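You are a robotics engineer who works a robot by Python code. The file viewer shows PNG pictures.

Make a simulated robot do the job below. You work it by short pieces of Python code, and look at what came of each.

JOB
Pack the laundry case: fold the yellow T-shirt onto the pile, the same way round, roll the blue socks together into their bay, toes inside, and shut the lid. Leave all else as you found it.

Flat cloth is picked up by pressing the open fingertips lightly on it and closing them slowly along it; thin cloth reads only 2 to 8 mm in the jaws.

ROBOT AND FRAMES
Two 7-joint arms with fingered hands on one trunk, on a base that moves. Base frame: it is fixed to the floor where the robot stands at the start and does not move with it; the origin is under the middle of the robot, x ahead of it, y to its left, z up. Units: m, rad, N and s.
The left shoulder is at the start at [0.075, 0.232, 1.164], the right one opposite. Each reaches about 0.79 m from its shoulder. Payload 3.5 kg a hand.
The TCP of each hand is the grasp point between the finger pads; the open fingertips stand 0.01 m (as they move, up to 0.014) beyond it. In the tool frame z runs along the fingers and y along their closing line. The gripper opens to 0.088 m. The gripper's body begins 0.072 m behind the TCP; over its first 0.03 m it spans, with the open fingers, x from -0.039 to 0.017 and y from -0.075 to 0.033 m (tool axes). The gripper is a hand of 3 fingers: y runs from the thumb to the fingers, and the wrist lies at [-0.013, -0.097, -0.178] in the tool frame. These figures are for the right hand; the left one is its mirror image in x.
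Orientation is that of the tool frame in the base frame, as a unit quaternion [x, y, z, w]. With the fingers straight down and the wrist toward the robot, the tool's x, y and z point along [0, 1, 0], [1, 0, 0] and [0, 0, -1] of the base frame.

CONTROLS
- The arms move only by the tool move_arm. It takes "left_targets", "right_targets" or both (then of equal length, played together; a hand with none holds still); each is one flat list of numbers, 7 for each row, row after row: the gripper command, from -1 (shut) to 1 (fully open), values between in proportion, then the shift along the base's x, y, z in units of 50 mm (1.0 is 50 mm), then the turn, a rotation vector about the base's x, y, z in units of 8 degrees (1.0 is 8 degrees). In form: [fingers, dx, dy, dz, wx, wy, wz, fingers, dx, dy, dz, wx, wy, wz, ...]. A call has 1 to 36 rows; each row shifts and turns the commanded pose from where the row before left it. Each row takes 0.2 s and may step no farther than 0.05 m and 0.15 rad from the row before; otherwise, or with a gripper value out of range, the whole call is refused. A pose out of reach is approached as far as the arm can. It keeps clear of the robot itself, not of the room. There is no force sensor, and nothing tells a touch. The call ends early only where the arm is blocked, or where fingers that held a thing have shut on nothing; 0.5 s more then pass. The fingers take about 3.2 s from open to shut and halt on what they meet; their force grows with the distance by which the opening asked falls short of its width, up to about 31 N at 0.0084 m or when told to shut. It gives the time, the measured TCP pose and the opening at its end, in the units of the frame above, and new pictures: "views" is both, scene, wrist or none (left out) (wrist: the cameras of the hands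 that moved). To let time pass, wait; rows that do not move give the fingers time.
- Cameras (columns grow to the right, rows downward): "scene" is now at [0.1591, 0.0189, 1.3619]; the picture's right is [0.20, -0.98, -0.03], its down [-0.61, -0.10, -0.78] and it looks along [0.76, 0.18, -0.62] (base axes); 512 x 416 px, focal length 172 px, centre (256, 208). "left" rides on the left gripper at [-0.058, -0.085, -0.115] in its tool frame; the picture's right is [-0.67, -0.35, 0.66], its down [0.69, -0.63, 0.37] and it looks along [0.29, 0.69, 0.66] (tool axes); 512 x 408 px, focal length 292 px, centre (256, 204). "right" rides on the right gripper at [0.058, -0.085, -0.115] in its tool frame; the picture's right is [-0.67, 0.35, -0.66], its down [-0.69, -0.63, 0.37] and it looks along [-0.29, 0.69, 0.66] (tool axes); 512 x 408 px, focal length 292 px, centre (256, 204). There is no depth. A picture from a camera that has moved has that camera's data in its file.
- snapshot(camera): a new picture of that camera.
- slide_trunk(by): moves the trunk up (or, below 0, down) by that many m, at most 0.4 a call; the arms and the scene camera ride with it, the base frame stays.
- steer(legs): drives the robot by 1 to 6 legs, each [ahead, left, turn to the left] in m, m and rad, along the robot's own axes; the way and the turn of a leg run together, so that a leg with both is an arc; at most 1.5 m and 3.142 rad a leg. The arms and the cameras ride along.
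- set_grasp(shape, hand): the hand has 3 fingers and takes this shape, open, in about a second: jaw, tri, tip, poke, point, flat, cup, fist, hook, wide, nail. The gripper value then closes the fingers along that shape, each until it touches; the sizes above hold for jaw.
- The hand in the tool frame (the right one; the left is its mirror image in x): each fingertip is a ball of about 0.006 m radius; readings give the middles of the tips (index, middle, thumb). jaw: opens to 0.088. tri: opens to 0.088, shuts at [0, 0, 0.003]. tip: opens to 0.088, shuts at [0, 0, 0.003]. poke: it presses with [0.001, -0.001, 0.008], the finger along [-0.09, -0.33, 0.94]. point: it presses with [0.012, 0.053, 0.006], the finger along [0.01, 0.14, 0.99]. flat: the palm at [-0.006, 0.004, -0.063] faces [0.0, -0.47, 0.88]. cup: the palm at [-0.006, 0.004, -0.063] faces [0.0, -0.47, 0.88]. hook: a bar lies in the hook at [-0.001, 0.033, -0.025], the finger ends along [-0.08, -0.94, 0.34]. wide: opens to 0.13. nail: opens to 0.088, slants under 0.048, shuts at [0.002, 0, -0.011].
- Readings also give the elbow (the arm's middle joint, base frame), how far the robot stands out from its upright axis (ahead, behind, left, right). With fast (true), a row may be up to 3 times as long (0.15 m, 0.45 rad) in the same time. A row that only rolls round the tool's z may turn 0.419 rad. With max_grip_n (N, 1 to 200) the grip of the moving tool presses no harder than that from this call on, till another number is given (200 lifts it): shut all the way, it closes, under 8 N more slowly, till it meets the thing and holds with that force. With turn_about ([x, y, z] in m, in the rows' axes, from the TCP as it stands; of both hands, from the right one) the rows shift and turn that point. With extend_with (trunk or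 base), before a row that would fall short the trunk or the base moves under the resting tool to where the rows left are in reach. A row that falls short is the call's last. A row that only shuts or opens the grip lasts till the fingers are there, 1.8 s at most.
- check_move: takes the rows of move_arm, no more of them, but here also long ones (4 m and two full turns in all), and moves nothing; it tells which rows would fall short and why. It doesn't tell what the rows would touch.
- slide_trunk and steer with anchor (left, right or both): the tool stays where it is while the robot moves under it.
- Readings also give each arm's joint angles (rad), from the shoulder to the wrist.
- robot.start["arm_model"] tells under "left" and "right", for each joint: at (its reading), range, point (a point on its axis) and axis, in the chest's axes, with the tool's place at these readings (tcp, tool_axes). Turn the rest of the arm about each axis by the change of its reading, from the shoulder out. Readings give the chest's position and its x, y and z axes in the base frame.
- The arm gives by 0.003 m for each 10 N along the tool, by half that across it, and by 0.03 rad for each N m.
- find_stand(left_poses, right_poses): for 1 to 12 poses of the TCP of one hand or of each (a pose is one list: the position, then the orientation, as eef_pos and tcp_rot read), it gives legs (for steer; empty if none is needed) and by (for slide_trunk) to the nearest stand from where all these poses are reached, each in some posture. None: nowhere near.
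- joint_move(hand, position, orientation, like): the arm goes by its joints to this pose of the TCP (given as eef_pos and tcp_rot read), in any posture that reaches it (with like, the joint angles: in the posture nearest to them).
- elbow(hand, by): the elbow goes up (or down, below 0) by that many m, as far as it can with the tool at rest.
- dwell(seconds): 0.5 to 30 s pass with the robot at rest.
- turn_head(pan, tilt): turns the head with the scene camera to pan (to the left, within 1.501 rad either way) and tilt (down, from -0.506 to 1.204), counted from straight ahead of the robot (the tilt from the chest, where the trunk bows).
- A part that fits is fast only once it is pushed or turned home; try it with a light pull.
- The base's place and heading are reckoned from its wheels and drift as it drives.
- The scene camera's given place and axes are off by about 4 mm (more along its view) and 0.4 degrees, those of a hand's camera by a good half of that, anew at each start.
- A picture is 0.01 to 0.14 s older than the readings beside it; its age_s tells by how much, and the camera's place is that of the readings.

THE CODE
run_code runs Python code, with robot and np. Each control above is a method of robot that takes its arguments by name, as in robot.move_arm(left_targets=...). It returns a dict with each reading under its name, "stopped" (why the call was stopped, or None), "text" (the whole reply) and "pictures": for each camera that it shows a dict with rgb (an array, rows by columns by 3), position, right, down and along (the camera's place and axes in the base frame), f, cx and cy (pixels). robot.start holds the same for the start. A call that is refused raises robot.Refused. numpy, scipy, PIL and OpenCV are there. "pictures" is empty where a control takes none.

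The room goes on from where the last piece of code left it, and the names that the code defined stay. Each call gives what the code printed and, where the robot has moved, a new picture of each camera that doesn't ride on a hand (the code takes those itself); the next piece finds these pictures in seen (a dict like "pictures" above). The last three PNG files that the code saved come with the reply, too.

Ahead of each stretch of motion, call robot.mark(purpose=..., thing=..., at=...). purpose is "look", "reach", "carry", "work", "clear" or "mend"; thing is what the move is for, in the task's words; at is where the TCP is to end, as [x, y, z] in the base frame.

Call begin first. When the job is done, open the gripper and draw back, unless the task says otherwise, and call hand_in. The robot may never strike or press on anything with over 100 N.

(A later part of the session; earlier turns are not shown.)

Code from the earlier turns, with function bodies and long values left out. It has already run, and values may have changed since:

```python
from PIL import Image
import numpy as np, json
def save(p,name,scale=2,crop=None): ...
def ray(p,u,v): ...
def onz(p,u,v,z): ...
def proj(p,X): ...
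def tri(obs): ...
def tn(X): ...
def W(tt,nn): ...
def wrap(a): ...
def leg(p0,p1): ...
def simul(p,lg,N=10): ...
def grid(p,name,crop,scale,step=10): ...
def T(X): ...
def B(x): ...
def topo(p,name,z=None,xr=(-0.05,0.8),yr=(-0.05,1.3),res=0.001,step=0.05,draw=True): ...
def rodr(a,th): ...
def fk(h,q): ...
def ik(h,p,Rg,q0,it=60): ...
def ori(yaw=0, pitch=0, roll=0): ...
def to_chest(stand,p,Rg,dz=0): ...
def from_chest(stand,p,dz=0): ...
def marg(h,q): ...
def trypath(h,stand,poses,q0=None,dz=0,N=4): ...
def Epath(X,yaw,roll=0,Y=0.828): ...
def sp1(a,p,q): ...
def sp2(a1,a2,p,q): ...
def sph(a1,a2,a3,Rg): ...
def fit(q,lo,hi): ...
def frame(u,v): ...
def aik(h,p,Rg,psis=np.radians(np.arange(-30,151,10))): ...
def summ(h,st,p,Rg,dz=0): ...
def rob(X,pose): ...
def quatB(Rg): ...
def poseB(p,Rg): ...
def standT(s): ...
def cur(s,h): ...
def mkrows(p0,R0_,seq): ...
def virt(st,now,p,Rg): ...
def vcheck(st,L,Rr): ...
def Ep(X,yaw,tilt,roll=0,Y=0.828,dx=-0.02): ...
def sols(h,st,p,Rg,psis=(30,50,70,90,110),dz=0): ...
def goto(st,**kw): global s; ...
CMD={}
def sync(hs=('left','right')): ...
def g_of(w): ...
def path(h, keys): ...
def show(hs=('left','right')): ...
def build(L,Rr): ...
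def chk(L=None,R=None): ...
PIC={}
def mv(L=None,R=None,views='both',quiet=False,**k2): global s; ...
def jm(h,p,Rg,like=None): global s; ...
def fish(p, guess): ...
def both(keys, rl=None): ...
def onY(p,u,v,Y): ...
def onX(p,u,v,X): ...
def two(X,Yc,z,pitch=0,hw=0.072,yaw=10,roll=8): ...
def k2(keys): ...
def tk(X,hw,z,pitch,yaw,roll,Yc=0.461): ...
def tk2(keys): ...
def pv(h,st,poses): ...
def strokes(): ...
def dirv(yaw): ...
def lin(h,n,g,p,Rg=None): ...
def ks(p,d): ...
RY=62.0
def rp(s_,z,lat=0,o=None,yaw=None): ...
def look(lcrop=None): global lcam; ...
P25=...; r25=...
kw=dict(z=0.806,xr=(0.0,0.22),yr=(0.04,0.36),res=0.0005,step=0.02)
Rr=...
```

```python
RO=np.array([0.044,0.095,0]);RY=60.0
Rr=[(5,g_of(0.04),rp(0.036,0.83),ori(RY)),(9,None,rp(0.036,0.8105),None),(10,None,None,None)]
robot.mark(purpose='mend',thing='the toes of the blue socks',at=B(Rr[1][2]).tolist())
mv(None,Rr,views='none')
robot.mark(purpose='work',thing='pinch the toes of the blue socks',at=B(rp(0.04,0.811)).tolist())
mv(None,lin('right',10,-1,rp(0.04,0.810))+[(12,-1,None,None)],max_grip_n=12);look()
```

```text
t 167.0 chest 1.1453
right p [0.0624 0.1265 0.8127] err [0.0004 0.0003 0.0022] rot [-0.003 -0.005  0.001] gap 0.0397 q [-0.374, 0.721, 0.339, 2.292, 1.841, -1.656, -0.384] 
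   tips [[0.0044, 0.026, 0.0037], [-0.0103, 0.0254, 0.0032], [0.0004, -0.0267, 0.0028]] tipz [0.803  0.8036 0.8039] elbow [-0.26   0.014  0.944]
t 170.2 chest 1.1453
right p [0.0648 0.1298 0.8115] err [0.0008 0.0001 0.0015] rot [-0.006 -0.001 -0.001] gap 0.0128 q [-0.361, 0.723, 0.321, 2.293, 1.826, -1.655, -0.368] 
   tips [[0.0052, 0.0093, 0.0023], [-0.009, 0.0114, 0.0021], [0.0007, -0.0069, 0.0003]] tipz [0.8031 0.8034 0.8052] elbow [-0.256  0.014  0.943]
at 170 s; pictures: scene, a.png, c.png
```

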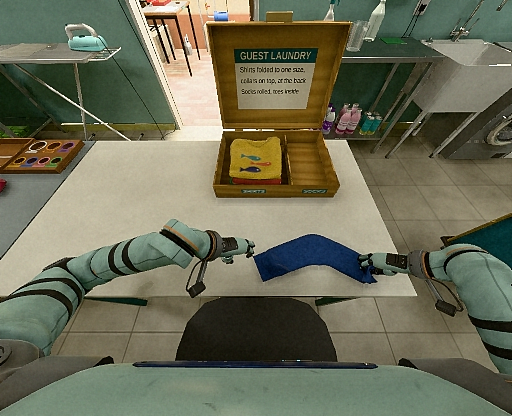

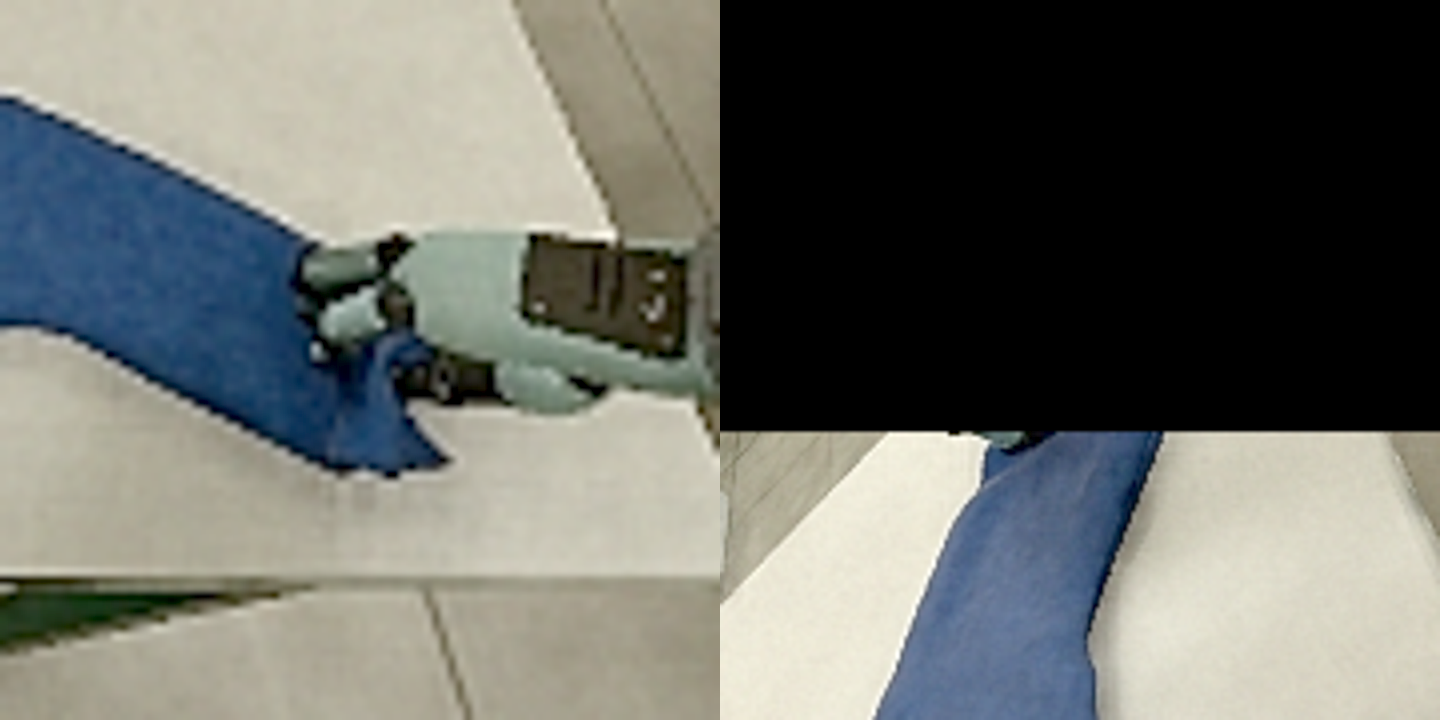

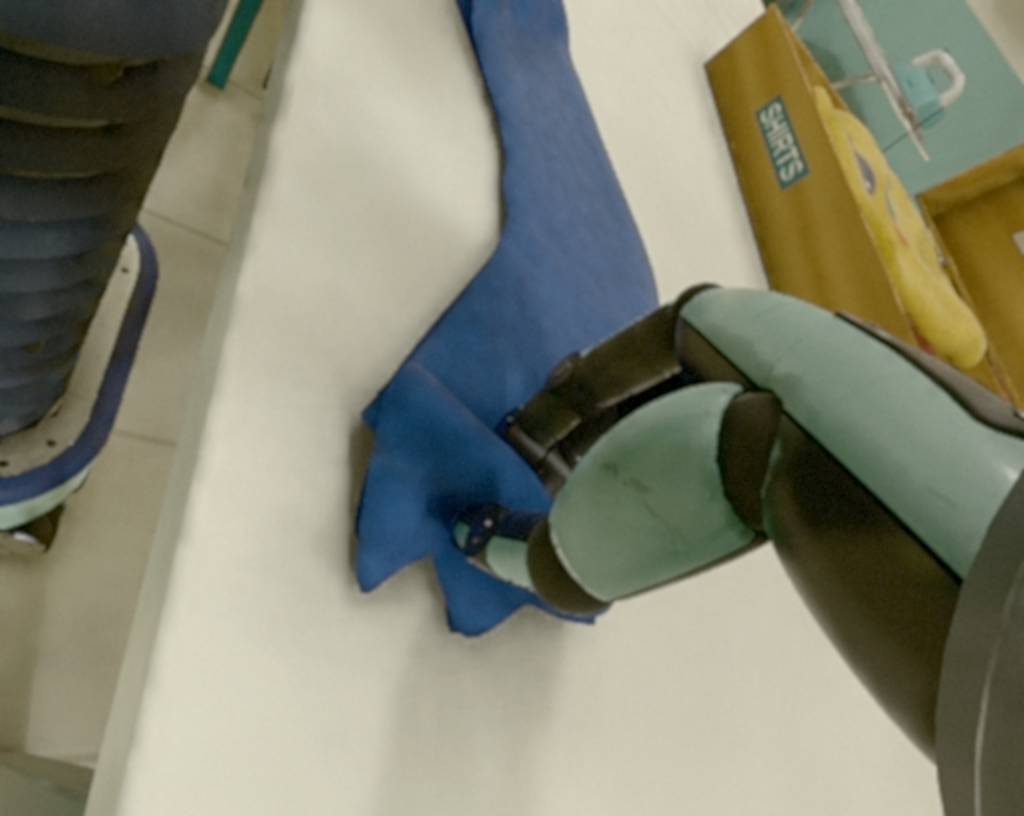

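```python
Rr=[(4,None,[0.075,0.14,0.85],ori(62,-3)),(11,None,[0.13,0.185,1.0],ori(76,-3,-6)),(21,None,[0.19,0.20,1.20],ori(90,0,-15))]
L=[(14,g_of(0.04),[0.15,0.66,0.875],ori(-73,22))]
if chk(L,Rr):
    robot.mark(purpose='work',thing='turn the blue socks over by their toes',at=B(Rr[-1][2]).tolist())
    mv(L,Rr,max_grip_n=15);P26,l26,r26=PIC['scene'],PIC['left'],PIC['right']
    def gam(p,name,sc=2,crop=None):
        im=Image.fromarray(p['rgb']);im=im.crop(crop) if crop else im
        im=im.resize((im.width*sc,im.height*sc),Image.BICUBIC);Image.fromarray((255*(np.array(im)/255.)**0.7).astype(np.uint8)).save(name)
    gam(P26,'a.png',4,(280,40,512,290));gam(l26,'b.png');gam(r26,'c.png')
```

```text
left_targets 21 max step 0.012 0.029
right_targets 21 max step 0.027 0.039
every row is in reach
t 174.9 chest 1.1442
left p [0.1505 0.6606 0.8752] err [0.0005 0.0006 0.0002] rot [-0.001  0.005 -0.002] gap 0.0387 q [0.007, 0.792, 0.052, 2.215, 2.011, -1.414, -0.44] 
   tips [[-0.0049, 0.0259, 0.0031], [0.0094, 0.0262, 0.0037], [-0.0005, -0.0258, 0.0032]] tipz [0.876  0.8755 0.8566] elbow [-0.142  0.913  0.927]
right p [0.191  0.2001 1.2006] err [0.001  0.0001 0.0006] rot [-0.002  0.001 -0.003] gap 0.0061 q [1.161, 1.471, -0.176, 1.932, 2.81, -1.929, -0.051] 
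   tips [[0.0058, 0.0086, 0.0033], [-0.0095, 0.0085, 0.0029], [0.0021, -0.0062, 0.002]] tipz [1.1899 1.1942 1.1921] elbow [ 0.001 -0.05   1.19 ]
at 175 s; pictures: scene, a.png, b.png, c.png
```

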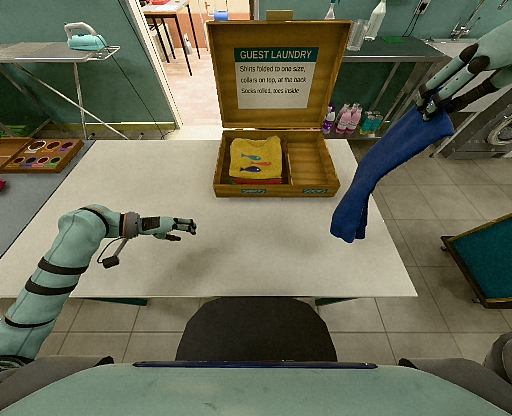

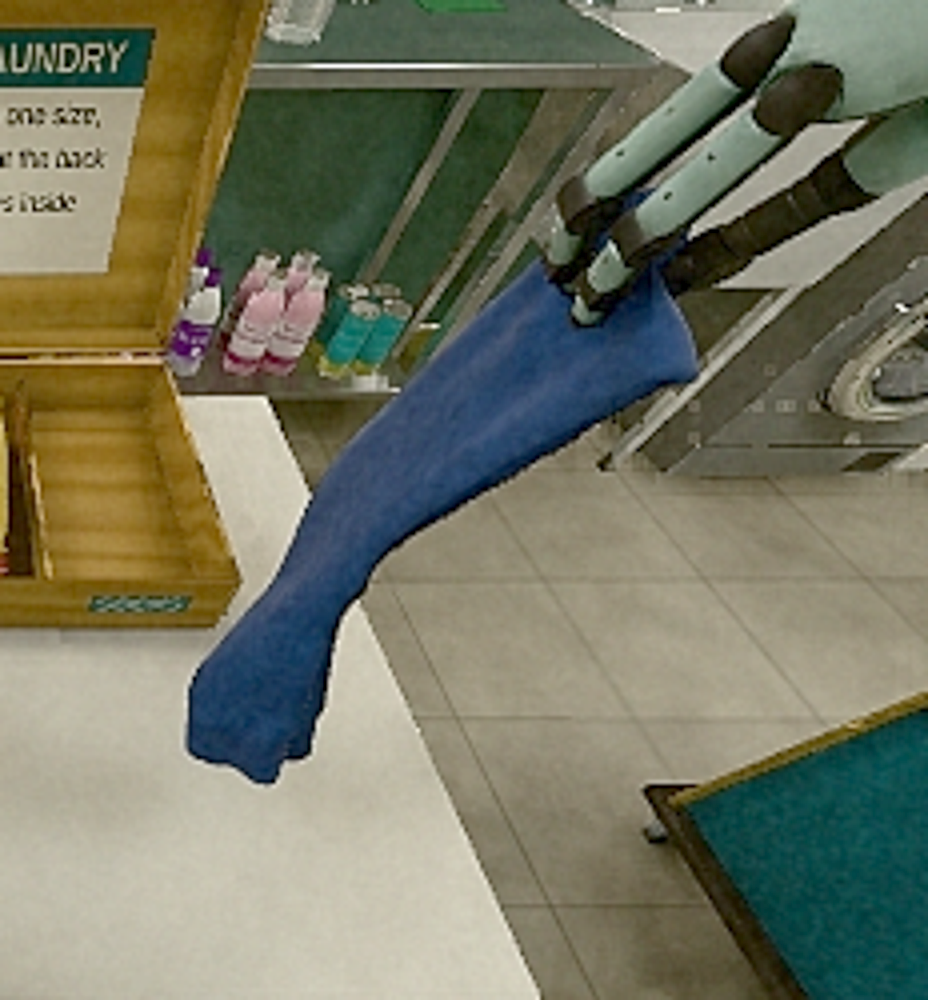

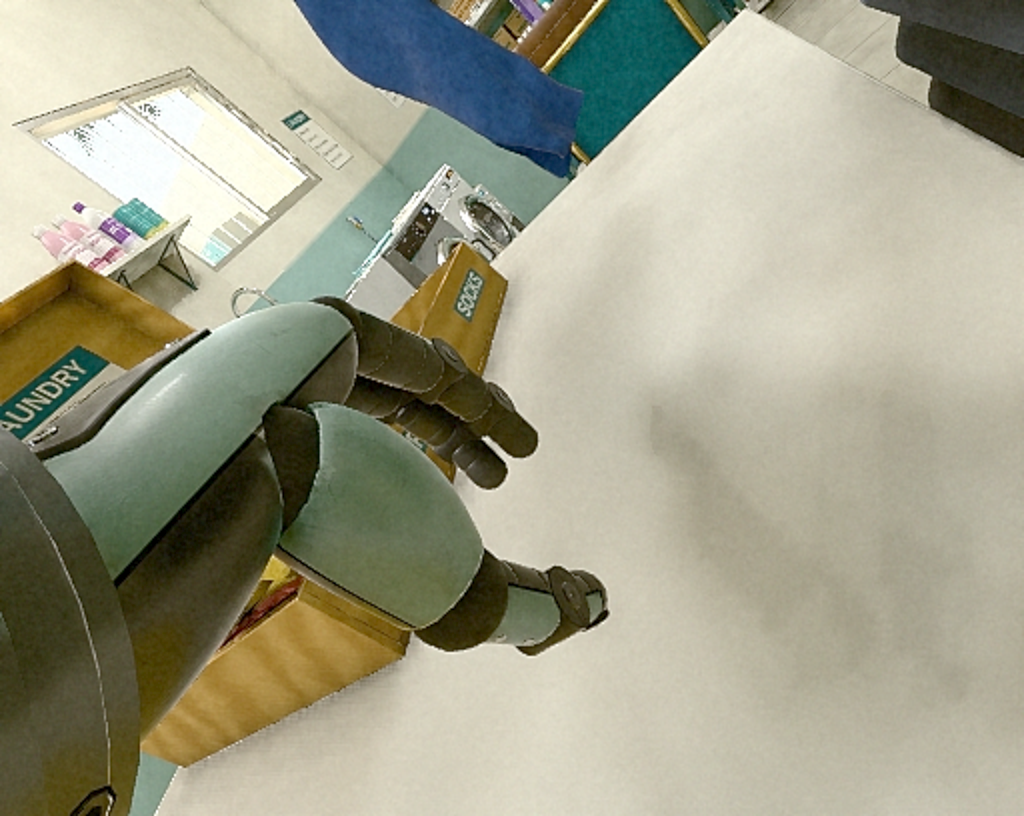

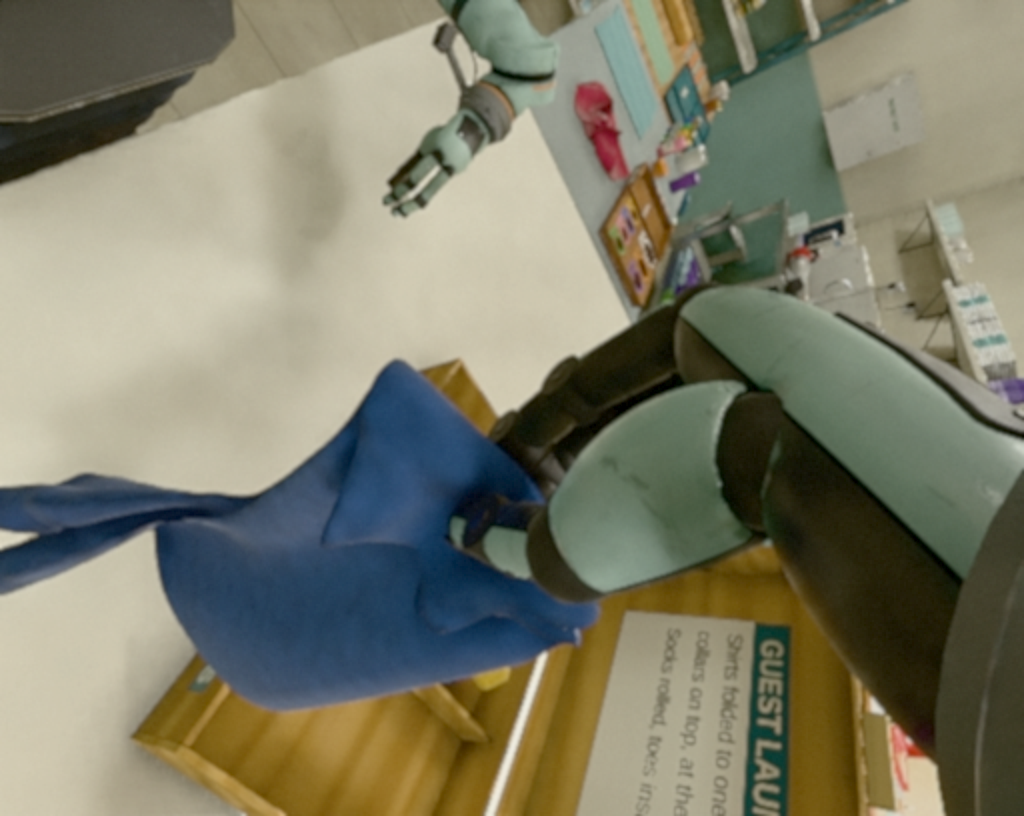

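```python
gam(P26,'a.png',14,(315,180,385,250));gam(l26,'b.png',7,(140,0,320,110))
for z in(0.83,0.85,0.87):
    print(z,[T(onz(P26,u,v,z)) for u,v in[(330,233),(349,243),(364,238)]])
for Y in(0.17,0.2,0.23):
    print(Y,[onY(l26,u/2,v/2,Y) for u,v in[(584,92),(570,176),(370,85),(300,5)]])
```

```text
0.83 [array([0.1743, 0.2183, 0.83  ]), array([0.1404, 0.1677, 0.83  ]), array([0.1565, 0.1155, 0.83  ])]
0.85 [array([0.1653, 0.2278, 0.85  ]), array([0.1326, 0.1791, 0.85  ]), array([0.1482, 0.129 , 0.85  ])]
0.87 [array([0.1562, 0.2372, 0.87  ]), array([0.1249, 0.1905, 0.87  ]), array([0.1398, 0.1425, 0.87  ])]
0.17 [array([0.1451, 0.17  , 0.881 ]), array([0.2053, 0.17  , 0.8372]), array([0.2774, 0.17  , 1.0291]), array([0.268 , 0.17  , 1.1096])]
0.2 [array([0.1408, 0.2   , 0.8846]), array([0.1979, 0.2   , 0.843 ]), array([0.2663, 0.2   , 1.0251]), array([0.2574, 0.2   , 1.1015])]
0.23 [array([0.1364, 0.23  , 0.8881]), array([0.1905, 0.23  , 0.8488]), array([0.2553, 0.23  , 1.0212]), array([0.2469, 0.23  , 1.0935])]
at 175 s; pictures: a.png, b.png
```

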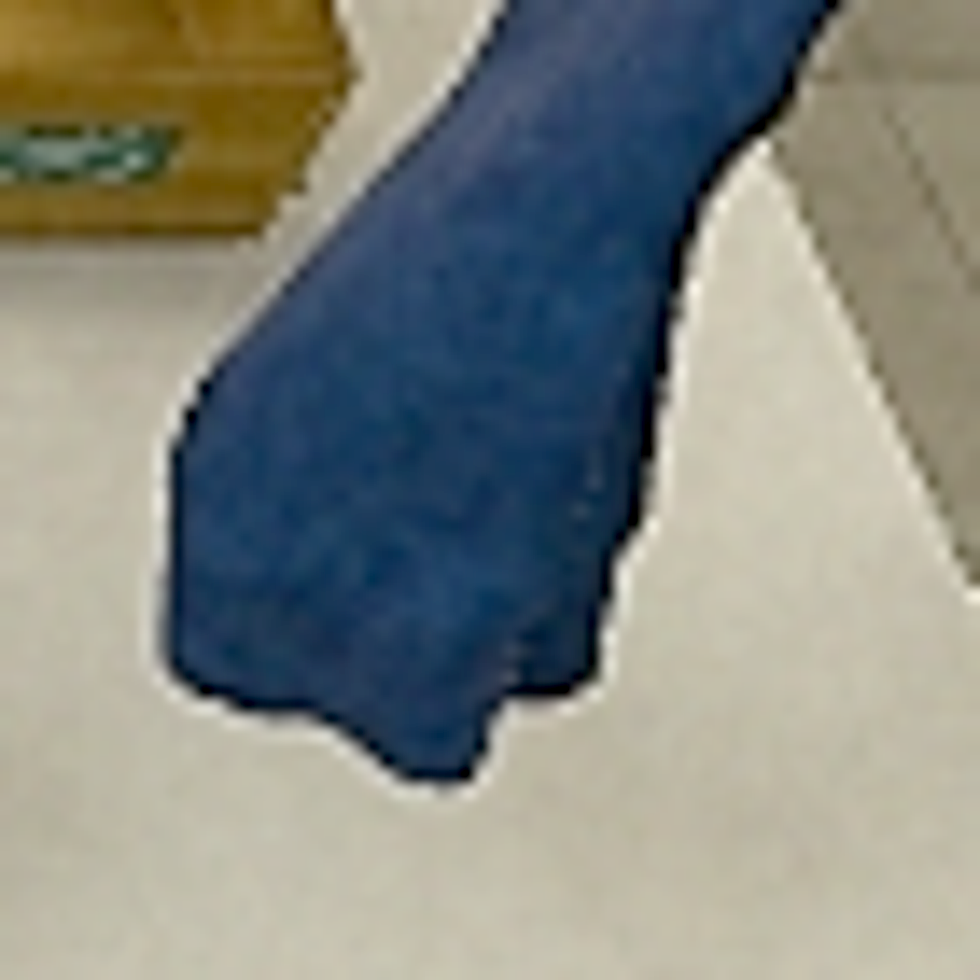

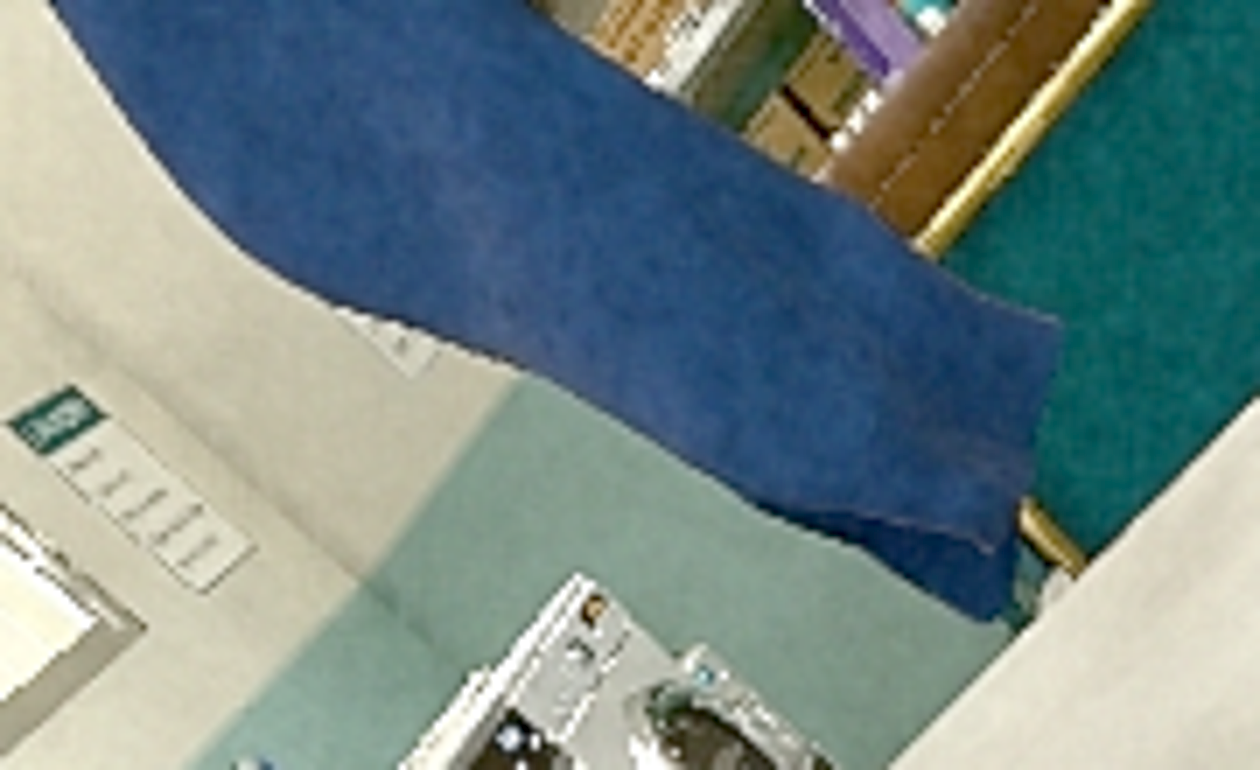

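```python
Rr=[(4,None,[0.19,0.205,1.152],ori(90,0,-15)),(9,None,[0.19,0.29,1.075],ori(93,-3,-13)),(17,None,[0.19,0.43,0.94],ori(100,-8,-7)),(24,None,[0.19,0.525,0.856],ori(106,-8,0))]
if chk(None,Rr):
    robot.mark(purpose='work',thing='lay the blue socks down, toe fold on top',at=B(Rr[-1][2]).tolist())
    mv(None,Rr);P27,r27=PIC['scene'],PIC['right'];l27=robot.snapshot(camera='left')['pictures']['left']
    gam(P27,'a.png',6,(190,170,390,290));gam(l27,'b.png');gam(r27,'c.png')
```

```text
right_targets 24 max step 0.027 0.022
every row is in reach
t 183.4 chest 1.1441
right p [0.192  0.5252 0.8561] err [0.002  0.0002 0.0001] rot [-0.006 -0.005 -0.006] gap 0.0048 q [1.1, 0.333, -0.944, 1.684, 1.745, -1.676, -0.005] 
   tips [[0.0058, 0.0086, 0.0033], [-0.0102, 0.0075, 0.0038], [0.0032, -0.0064, 0.0022]] tipz [0.8456 0.8453 0.8488] elbow [0.128 0.195 0.988]
at 184 s; pictures: scene, a.png, b.png, c.png
```

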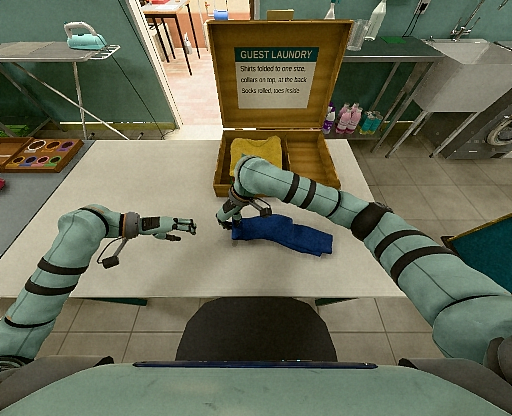

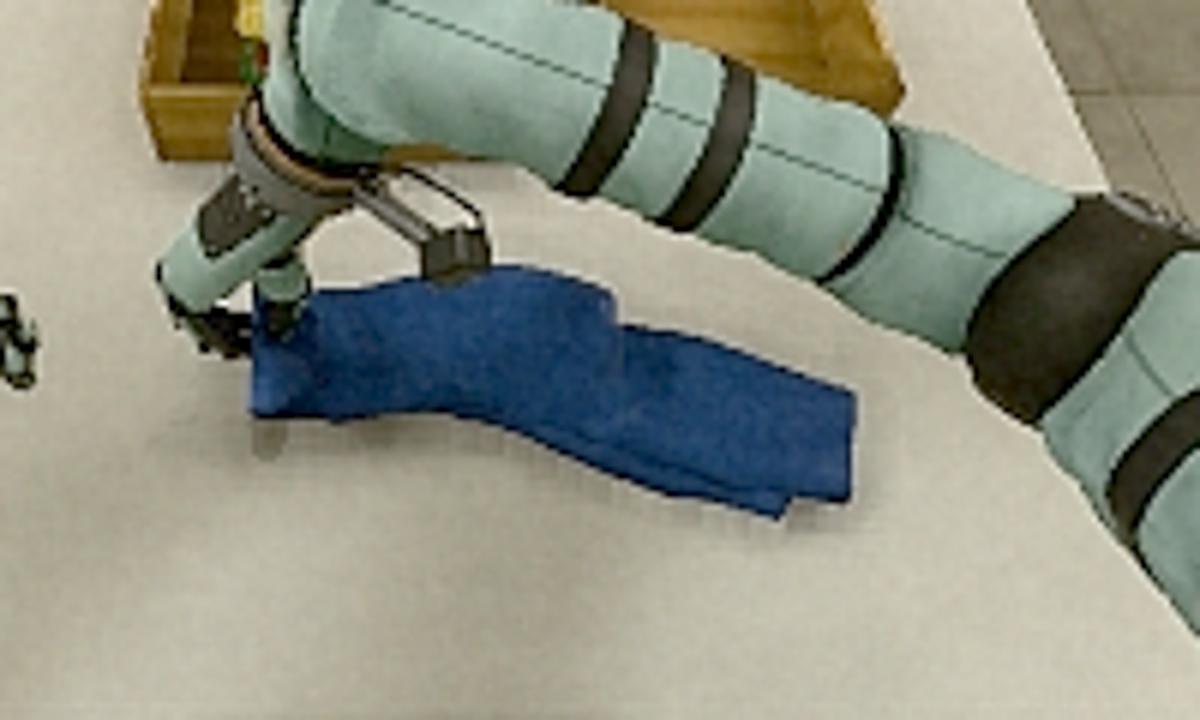

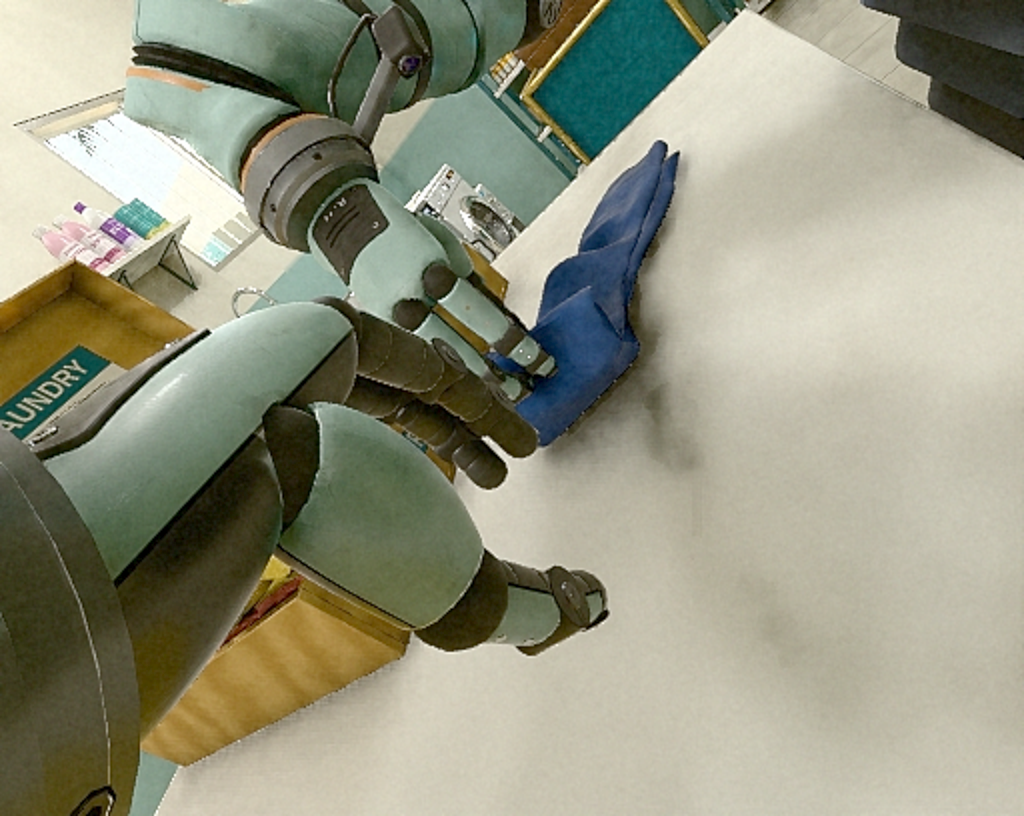

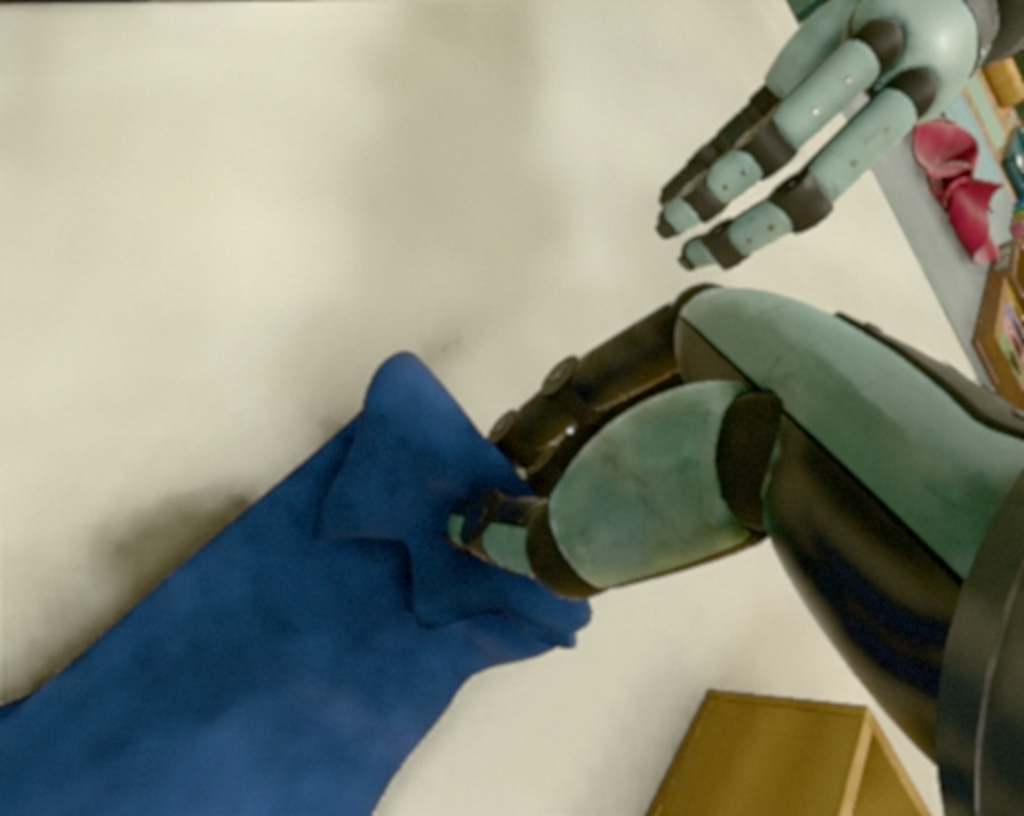

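```python
def gm(a): return (255*(a/255.)**0.7).astype(np.uint8)
kw=dict(z=0.808,xr=(0.05,0.32),yr=(0.15,0.62),res=0.0005,step=0.02)
Image.fromarray(gm(np.vstack([topo(P27,None,**kw),topo(r27,None,**kw)]))).save('a.png')
for nm,o in dict(ridge_near=[(r27,402/2,353/2),(l27,590/2,288/2)],prong=[(r27,320/2,535/2)],ridge_far=[(r27,590/2,612/2),(l27,490/2,358/2)]).items():
    if len(o)>1: X,e=tri(o);print(nm,T(X),e)
gam(l27,'b.png',7,(220,60,360,240))
```

```text
ridge_near [0.1453 0.5254 0.8648] [array([0.4, 0.3]), array([ 0.2, -0.2])]
ridge_far [0.2151 0.5208 0.8731] [array([-12.5,  -5.6]), array([-6.2,  1. ])]
at 184 s; pictures: a.png, b.png
```

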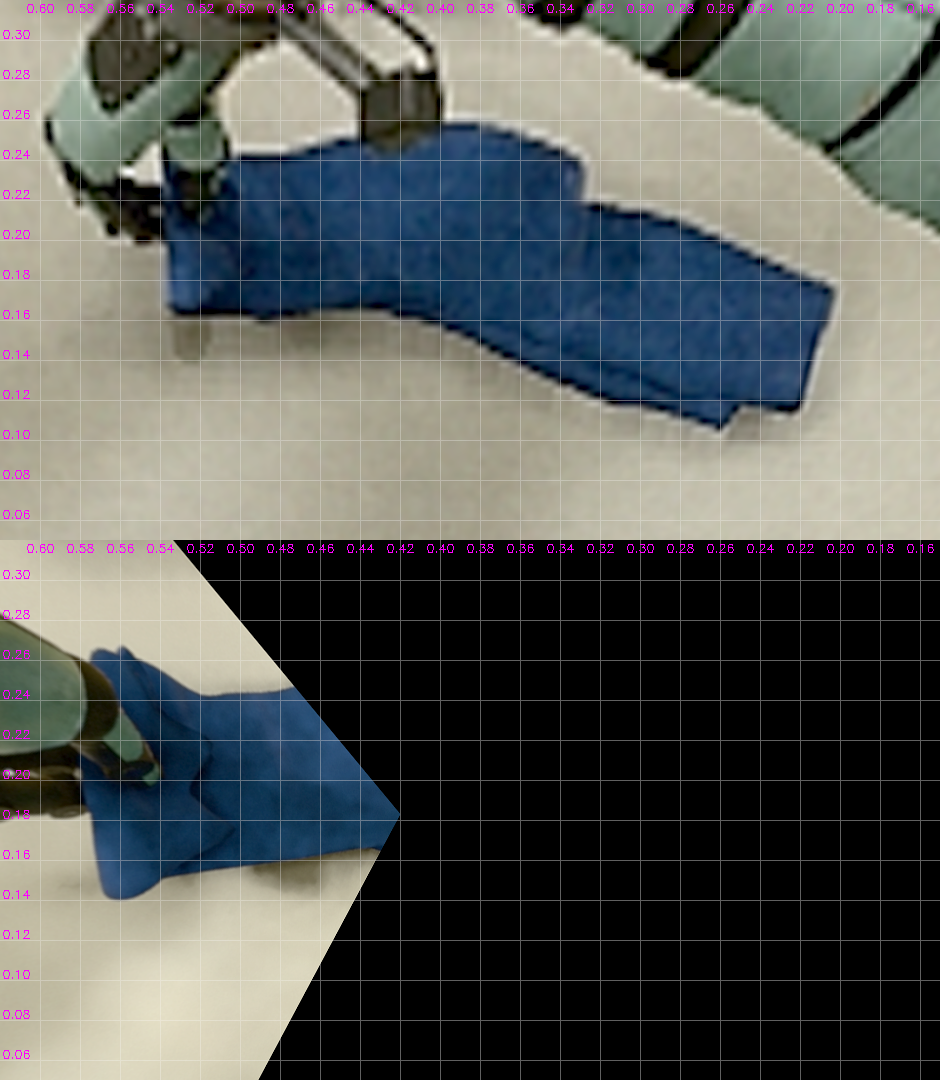

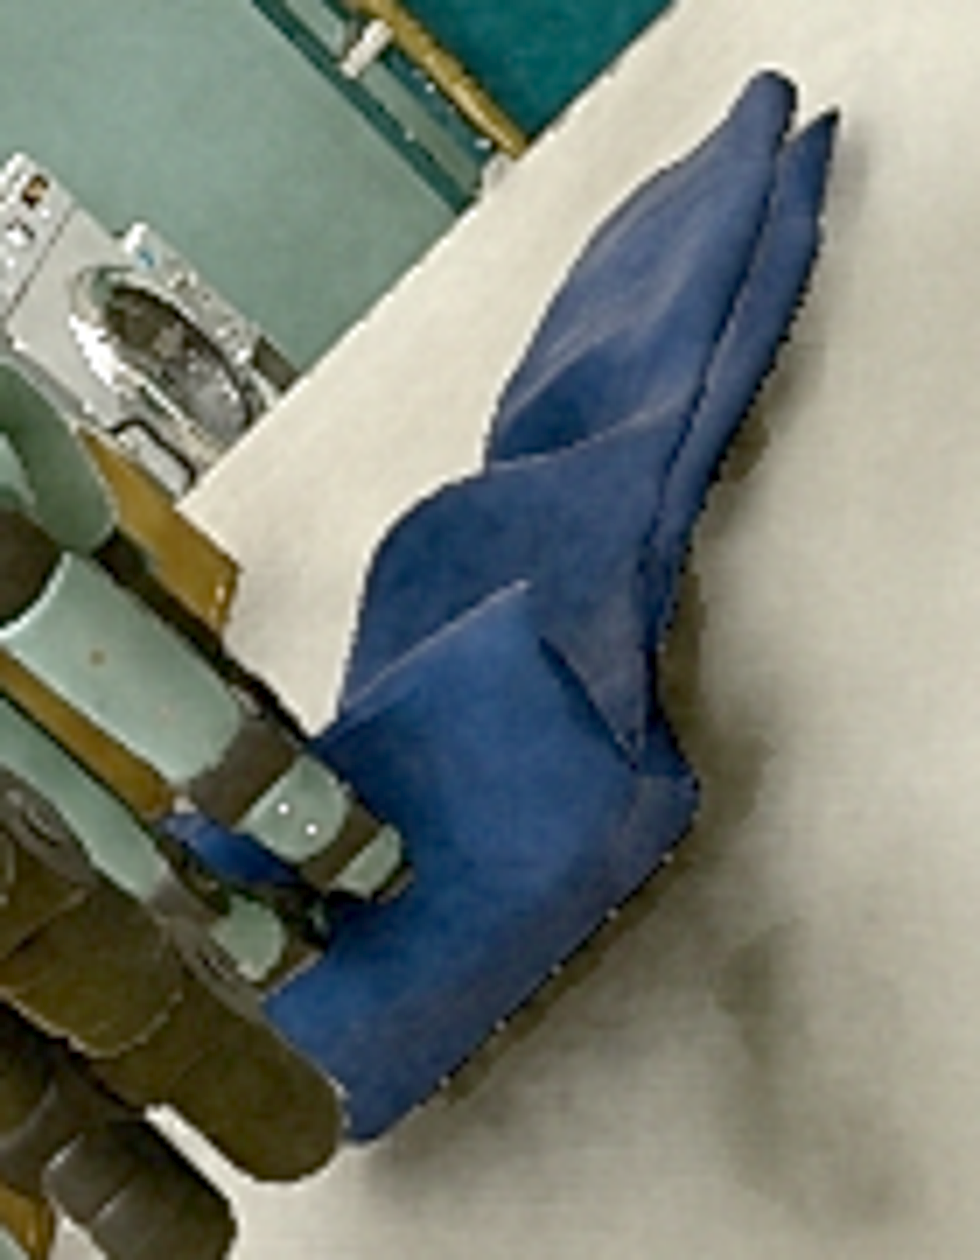

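```python
Rr=[(3,None,[0.193,0.516,0.855],ori(105,8)),(7,None,[0.195,0.499,0.846],ori(103,29)),(11,None,[0.197,0.482,0.830],ori(101,45))]
if chk(None,Rr):
    robot.mark(purpose='work',thing='roll the blue socks, toes inside',at=B(Rr[-1][2]).tolist())
    mv(None,Rr);P28,r28=PIC['scene'],PIC['right'];l28=robot.snapshot(camera='left')['pictures']['left']
    gam(P28,'a.png',8,(200,180,350,280));gam(l28,'b.png',6,(210,60,380,240));gam(r28,'c.png')
```

```text
right_targets 11 max step 0.006 0.093
every row is in reach
t 186.7 chest 1.1442
right p [0.1985 0.4817 0.8301] err [ 0.0015 -0.0003  0.0001] rot [-0.002  0.001 -0.006] gap 0.0051 q [0.513, 0.316, -0.454, 1.529, 2.229, -1.447, -0.962] 
   tips [[0.0056, 0.0103, 0.0035], [-0.0088, 0.0095, 0.0029], [0.0027, -0.0044, 0.0007]] tipz [0.8289 0.8287 0.8205] elbow [-0.005  0.15   0.878]
at 187 s; pictures: scene, a.png, b.png, c.png
```

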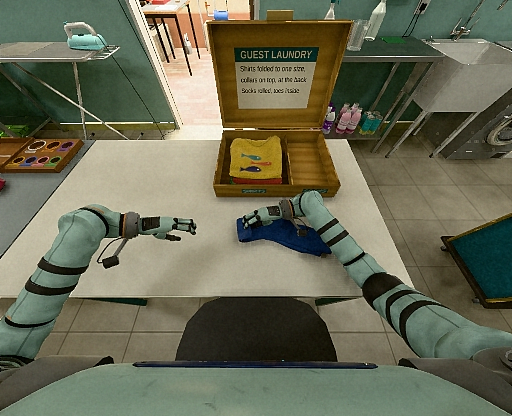

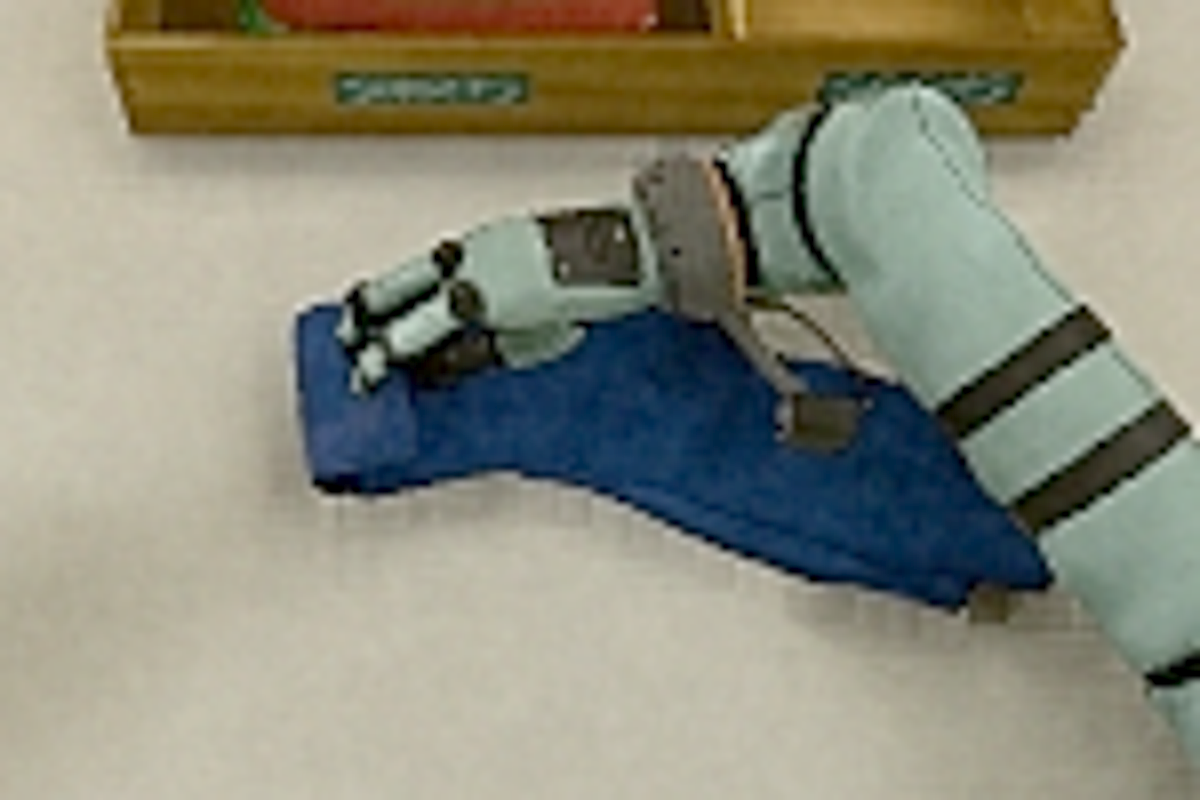

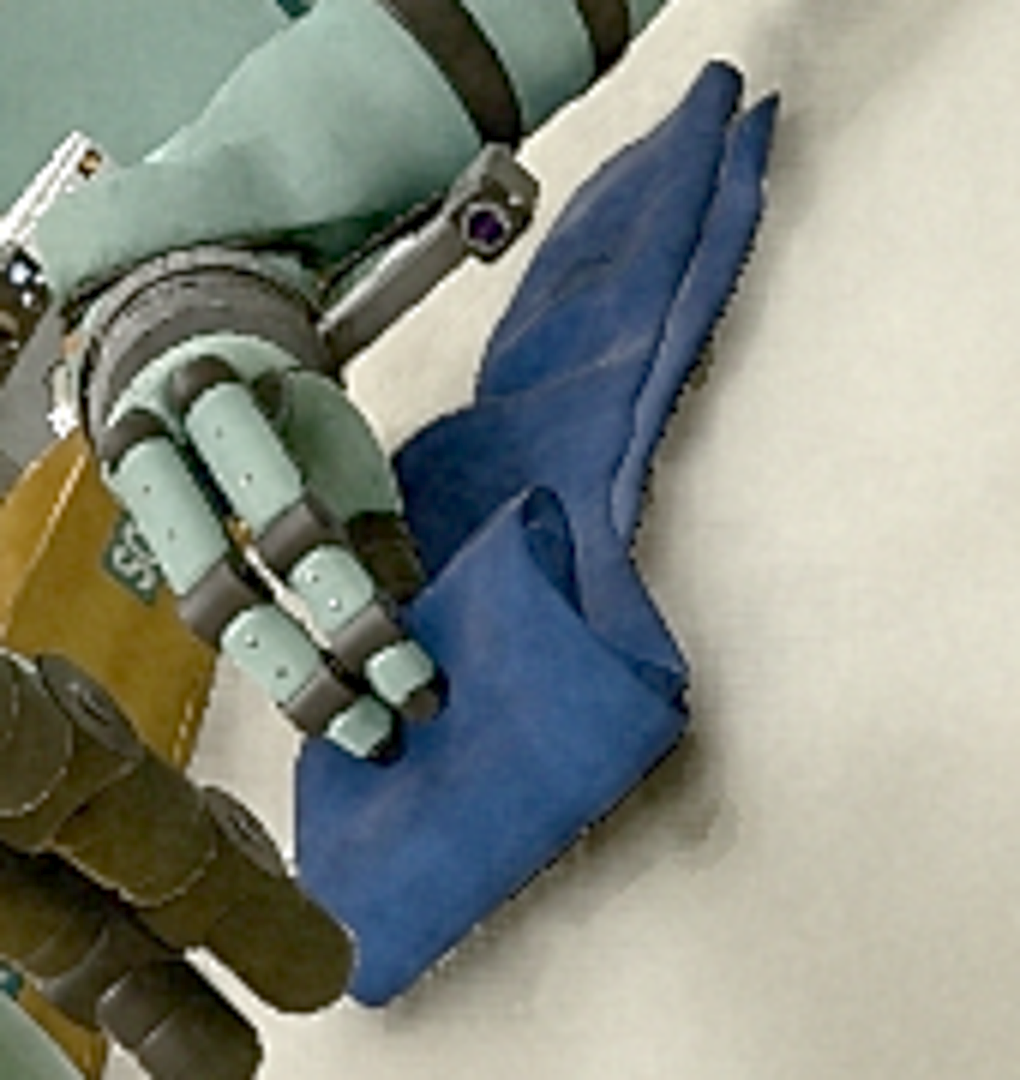

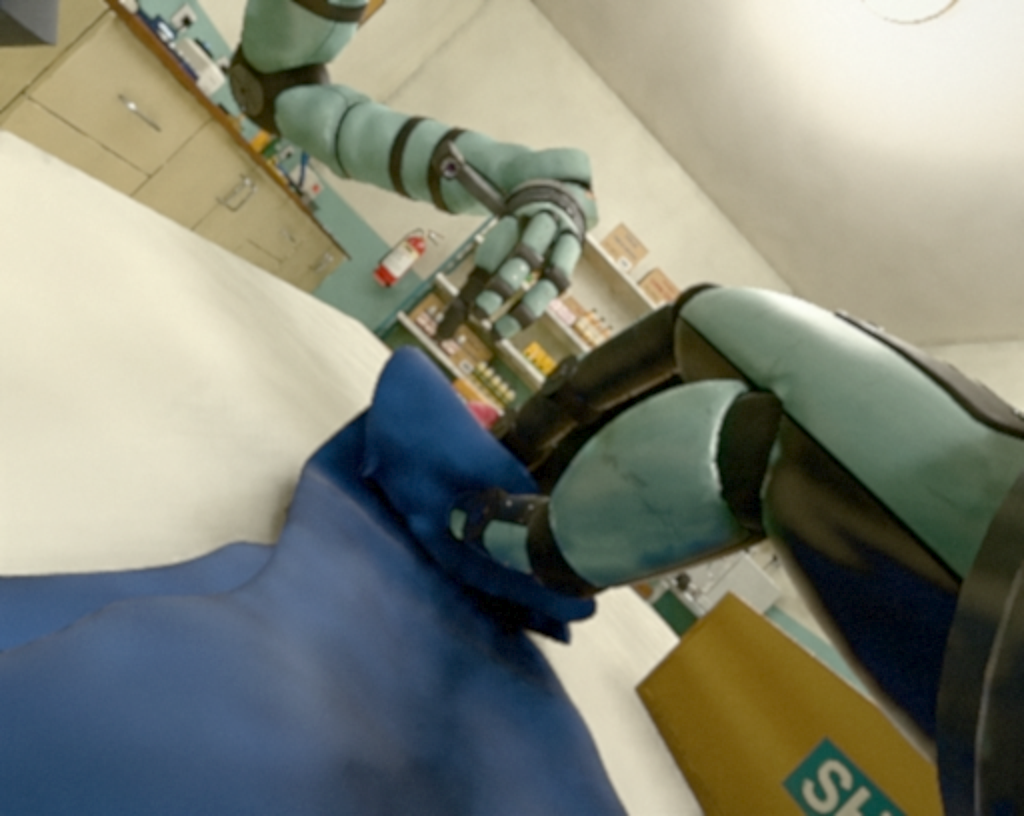

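```python
for nm,o in dict(rear_near=[(l28,210+688/6,60+712/6),(P28,200+315/8,180+485/8)],rear_far=[(l28,210+365/6,60+1000/6),(P28,200+297/8,180+315/8)],ridge_near=[(l28,210+535/6,60+488/6),(r28,402/2,352/2)]).items():
    X,e=tri(o);print(nm,T(X),e)
for z in(0.805,0.81,0.815):print(z,T(onz(l28,210+688/6,60+715/6,z)),T(onz(l28,210+380/6,60+1005/6,z)))
def tcp_from_thumb(th,yaw,pitch,gap): return np.array(th)-ori(yaw,pitch)@np.array([0,-(gap/2+0.0062),0.003])
def fing(p,yaw,pitch,gap): return np.array(p)+ori(yaw,pitch)@np.array([0,(gap/2+0.0062),0.003])
p=tcp_from_thumb([0.193,0.53,0.8075],-87,38,0.03);print(p,fing(p,-87,38,0.03))
kw=dict(z=0.812,xr=(0.1,0.3),yr=(0.36,0.58),res=0.0004,step=0.02)
Image.fromarray(gm(np.hstack([topo(P28,None,**kw),topo(l28,None,**kw)]))).save('a.png')
```

```text
rear_near [0.1573 0.5095 0.8103] [array([-1. ,  0.4]), array([0. , 0.3])]
rear_far [0.2378 0.5212 0.8072] [array([-0.8,  0.3]), array([0.1, 0.3])]
ridge_near [0.155  0.4794 0.8463] [array([ 2. , -0.5]), array([4.2, 1.1])]
0.805 [0.1597 0.5015 0.805 ] [0.2345 0.5226 0.805 ]
0.81 [0.1563 0.5104 0.81  ] [0.2285 0.5308 0.81  ]
0.815 [0.1529 0.5193 0.815 ] [0.2225 0.539  0.815 ]
[0.1938 0.5152 0.8229] [0.1947 0.4966 0.8336]
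at 187 s; pictures: a.png
```

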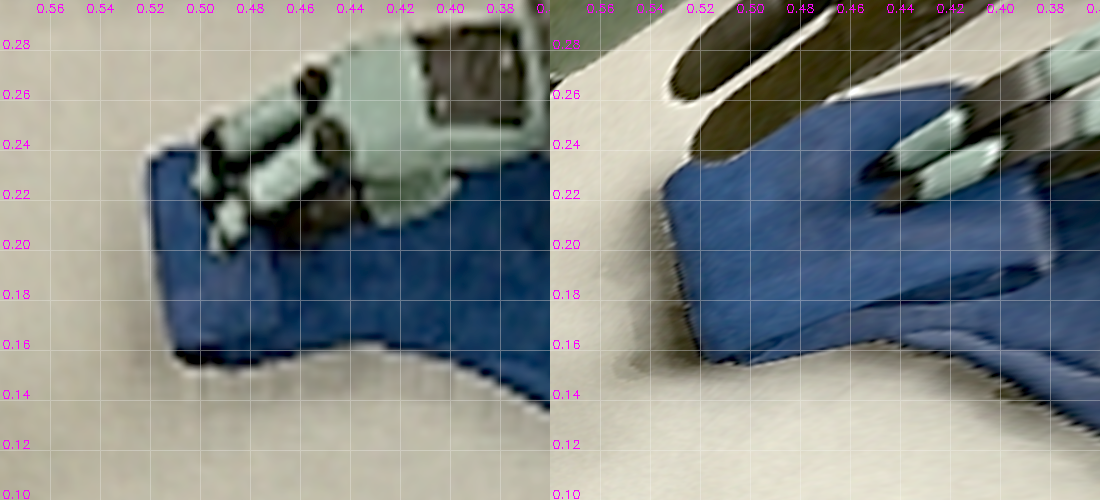

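```python
sync()
YW=-83
p1=tcp_from_thumb([0.191,0.558,0.8085],YW,38,0.03);p2=tcp_from_thumb([0.195,0.525,0.8075],YW,38,0.03)
L=[(8,g_of(0.03),p1+[-0.003,0.015,0.004],ori(YW,38)),(11,None,p1,None),(14,None,p1,None),(21,None,p2,None),(27,None,p2,None)]
pr=CMD['right'][0]
Rr=[(11,-1,None,None),(14,g_of(0.016),pr+[0,-0.002,0.003],None),(21,g_of(0.02),pr+[0.005,-0.04,0.008],ori(101,42)),(29,None,[0.2,0.33,0.90],ori(98,25))]
ok=chk(L,Rr)
flip=[(0,[0.198,0.5,0.816],ori(YW,38)),(0,[0.2,0.48,0.85],ori(YW,0)),(0,[0.204,0.425,0.84],ori(YW-4,-58))]
print(robot.check_move(left_targets=mkrows(*CMD['left'],flip),right_targets=mkrows(*CMD['right'],[(0,[0.15,0.16,0.92],ori(80,20))]*3))['text'])
```

```text
left_targets 29 max step 0.021 0.041
right_targets 29 max step 0.021 0.038
every row is in reach
every row is in reach
left fingertips at the last pose, as now bent (base frame): [[0.936, 0.339, 0.817], [0.926, 0.33, 0.816], [0.95, 0.315, 0.861]]
right fingertips at the last pose, as now bent (base frame): [[0.835, 0.564, 0.92], [0.821, 0.558, 0.92], [0.826, 0.575, 0.918]]
at 191 s; pictures: scene
```

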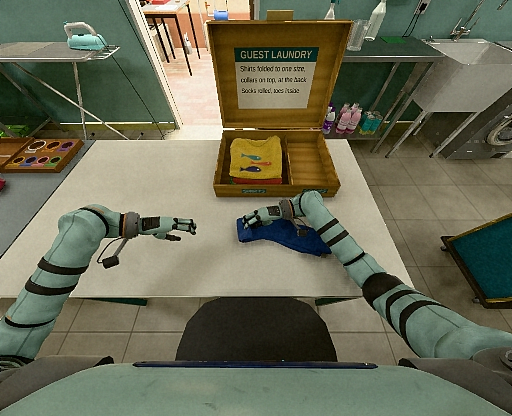

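```python
robot.mark(purpose='reach',thing='the rear of the sock roll',at=B(p1).tolist())
mv(L[:2],None);gam(PIC['scene'],'a.png',8,(170,180,320,280));gam(PIC['left'],'b.png')
```

```text
t 193.3 chest 1.1445
left p [0.1922 0.5435 0.8244] err [-0.0006  0.0002  0.0005] rot [-0.002 -0.005  0.003] gap 0.0291 q [0.199, 0.438, -0.183, 1.862, 2.028, -1.4, -0.806] 
   tips [[-0.0051, 0.0198, 0.0039], [0.0094, 0.0195, 0.0035], [-0.0002, -0.0222, 0.0018]] tipz [0.8275 0.8277 0.8033] elbow [-0.092  0.817  0.866]
at 194 s; pictures: scene, a.png, b.png
```

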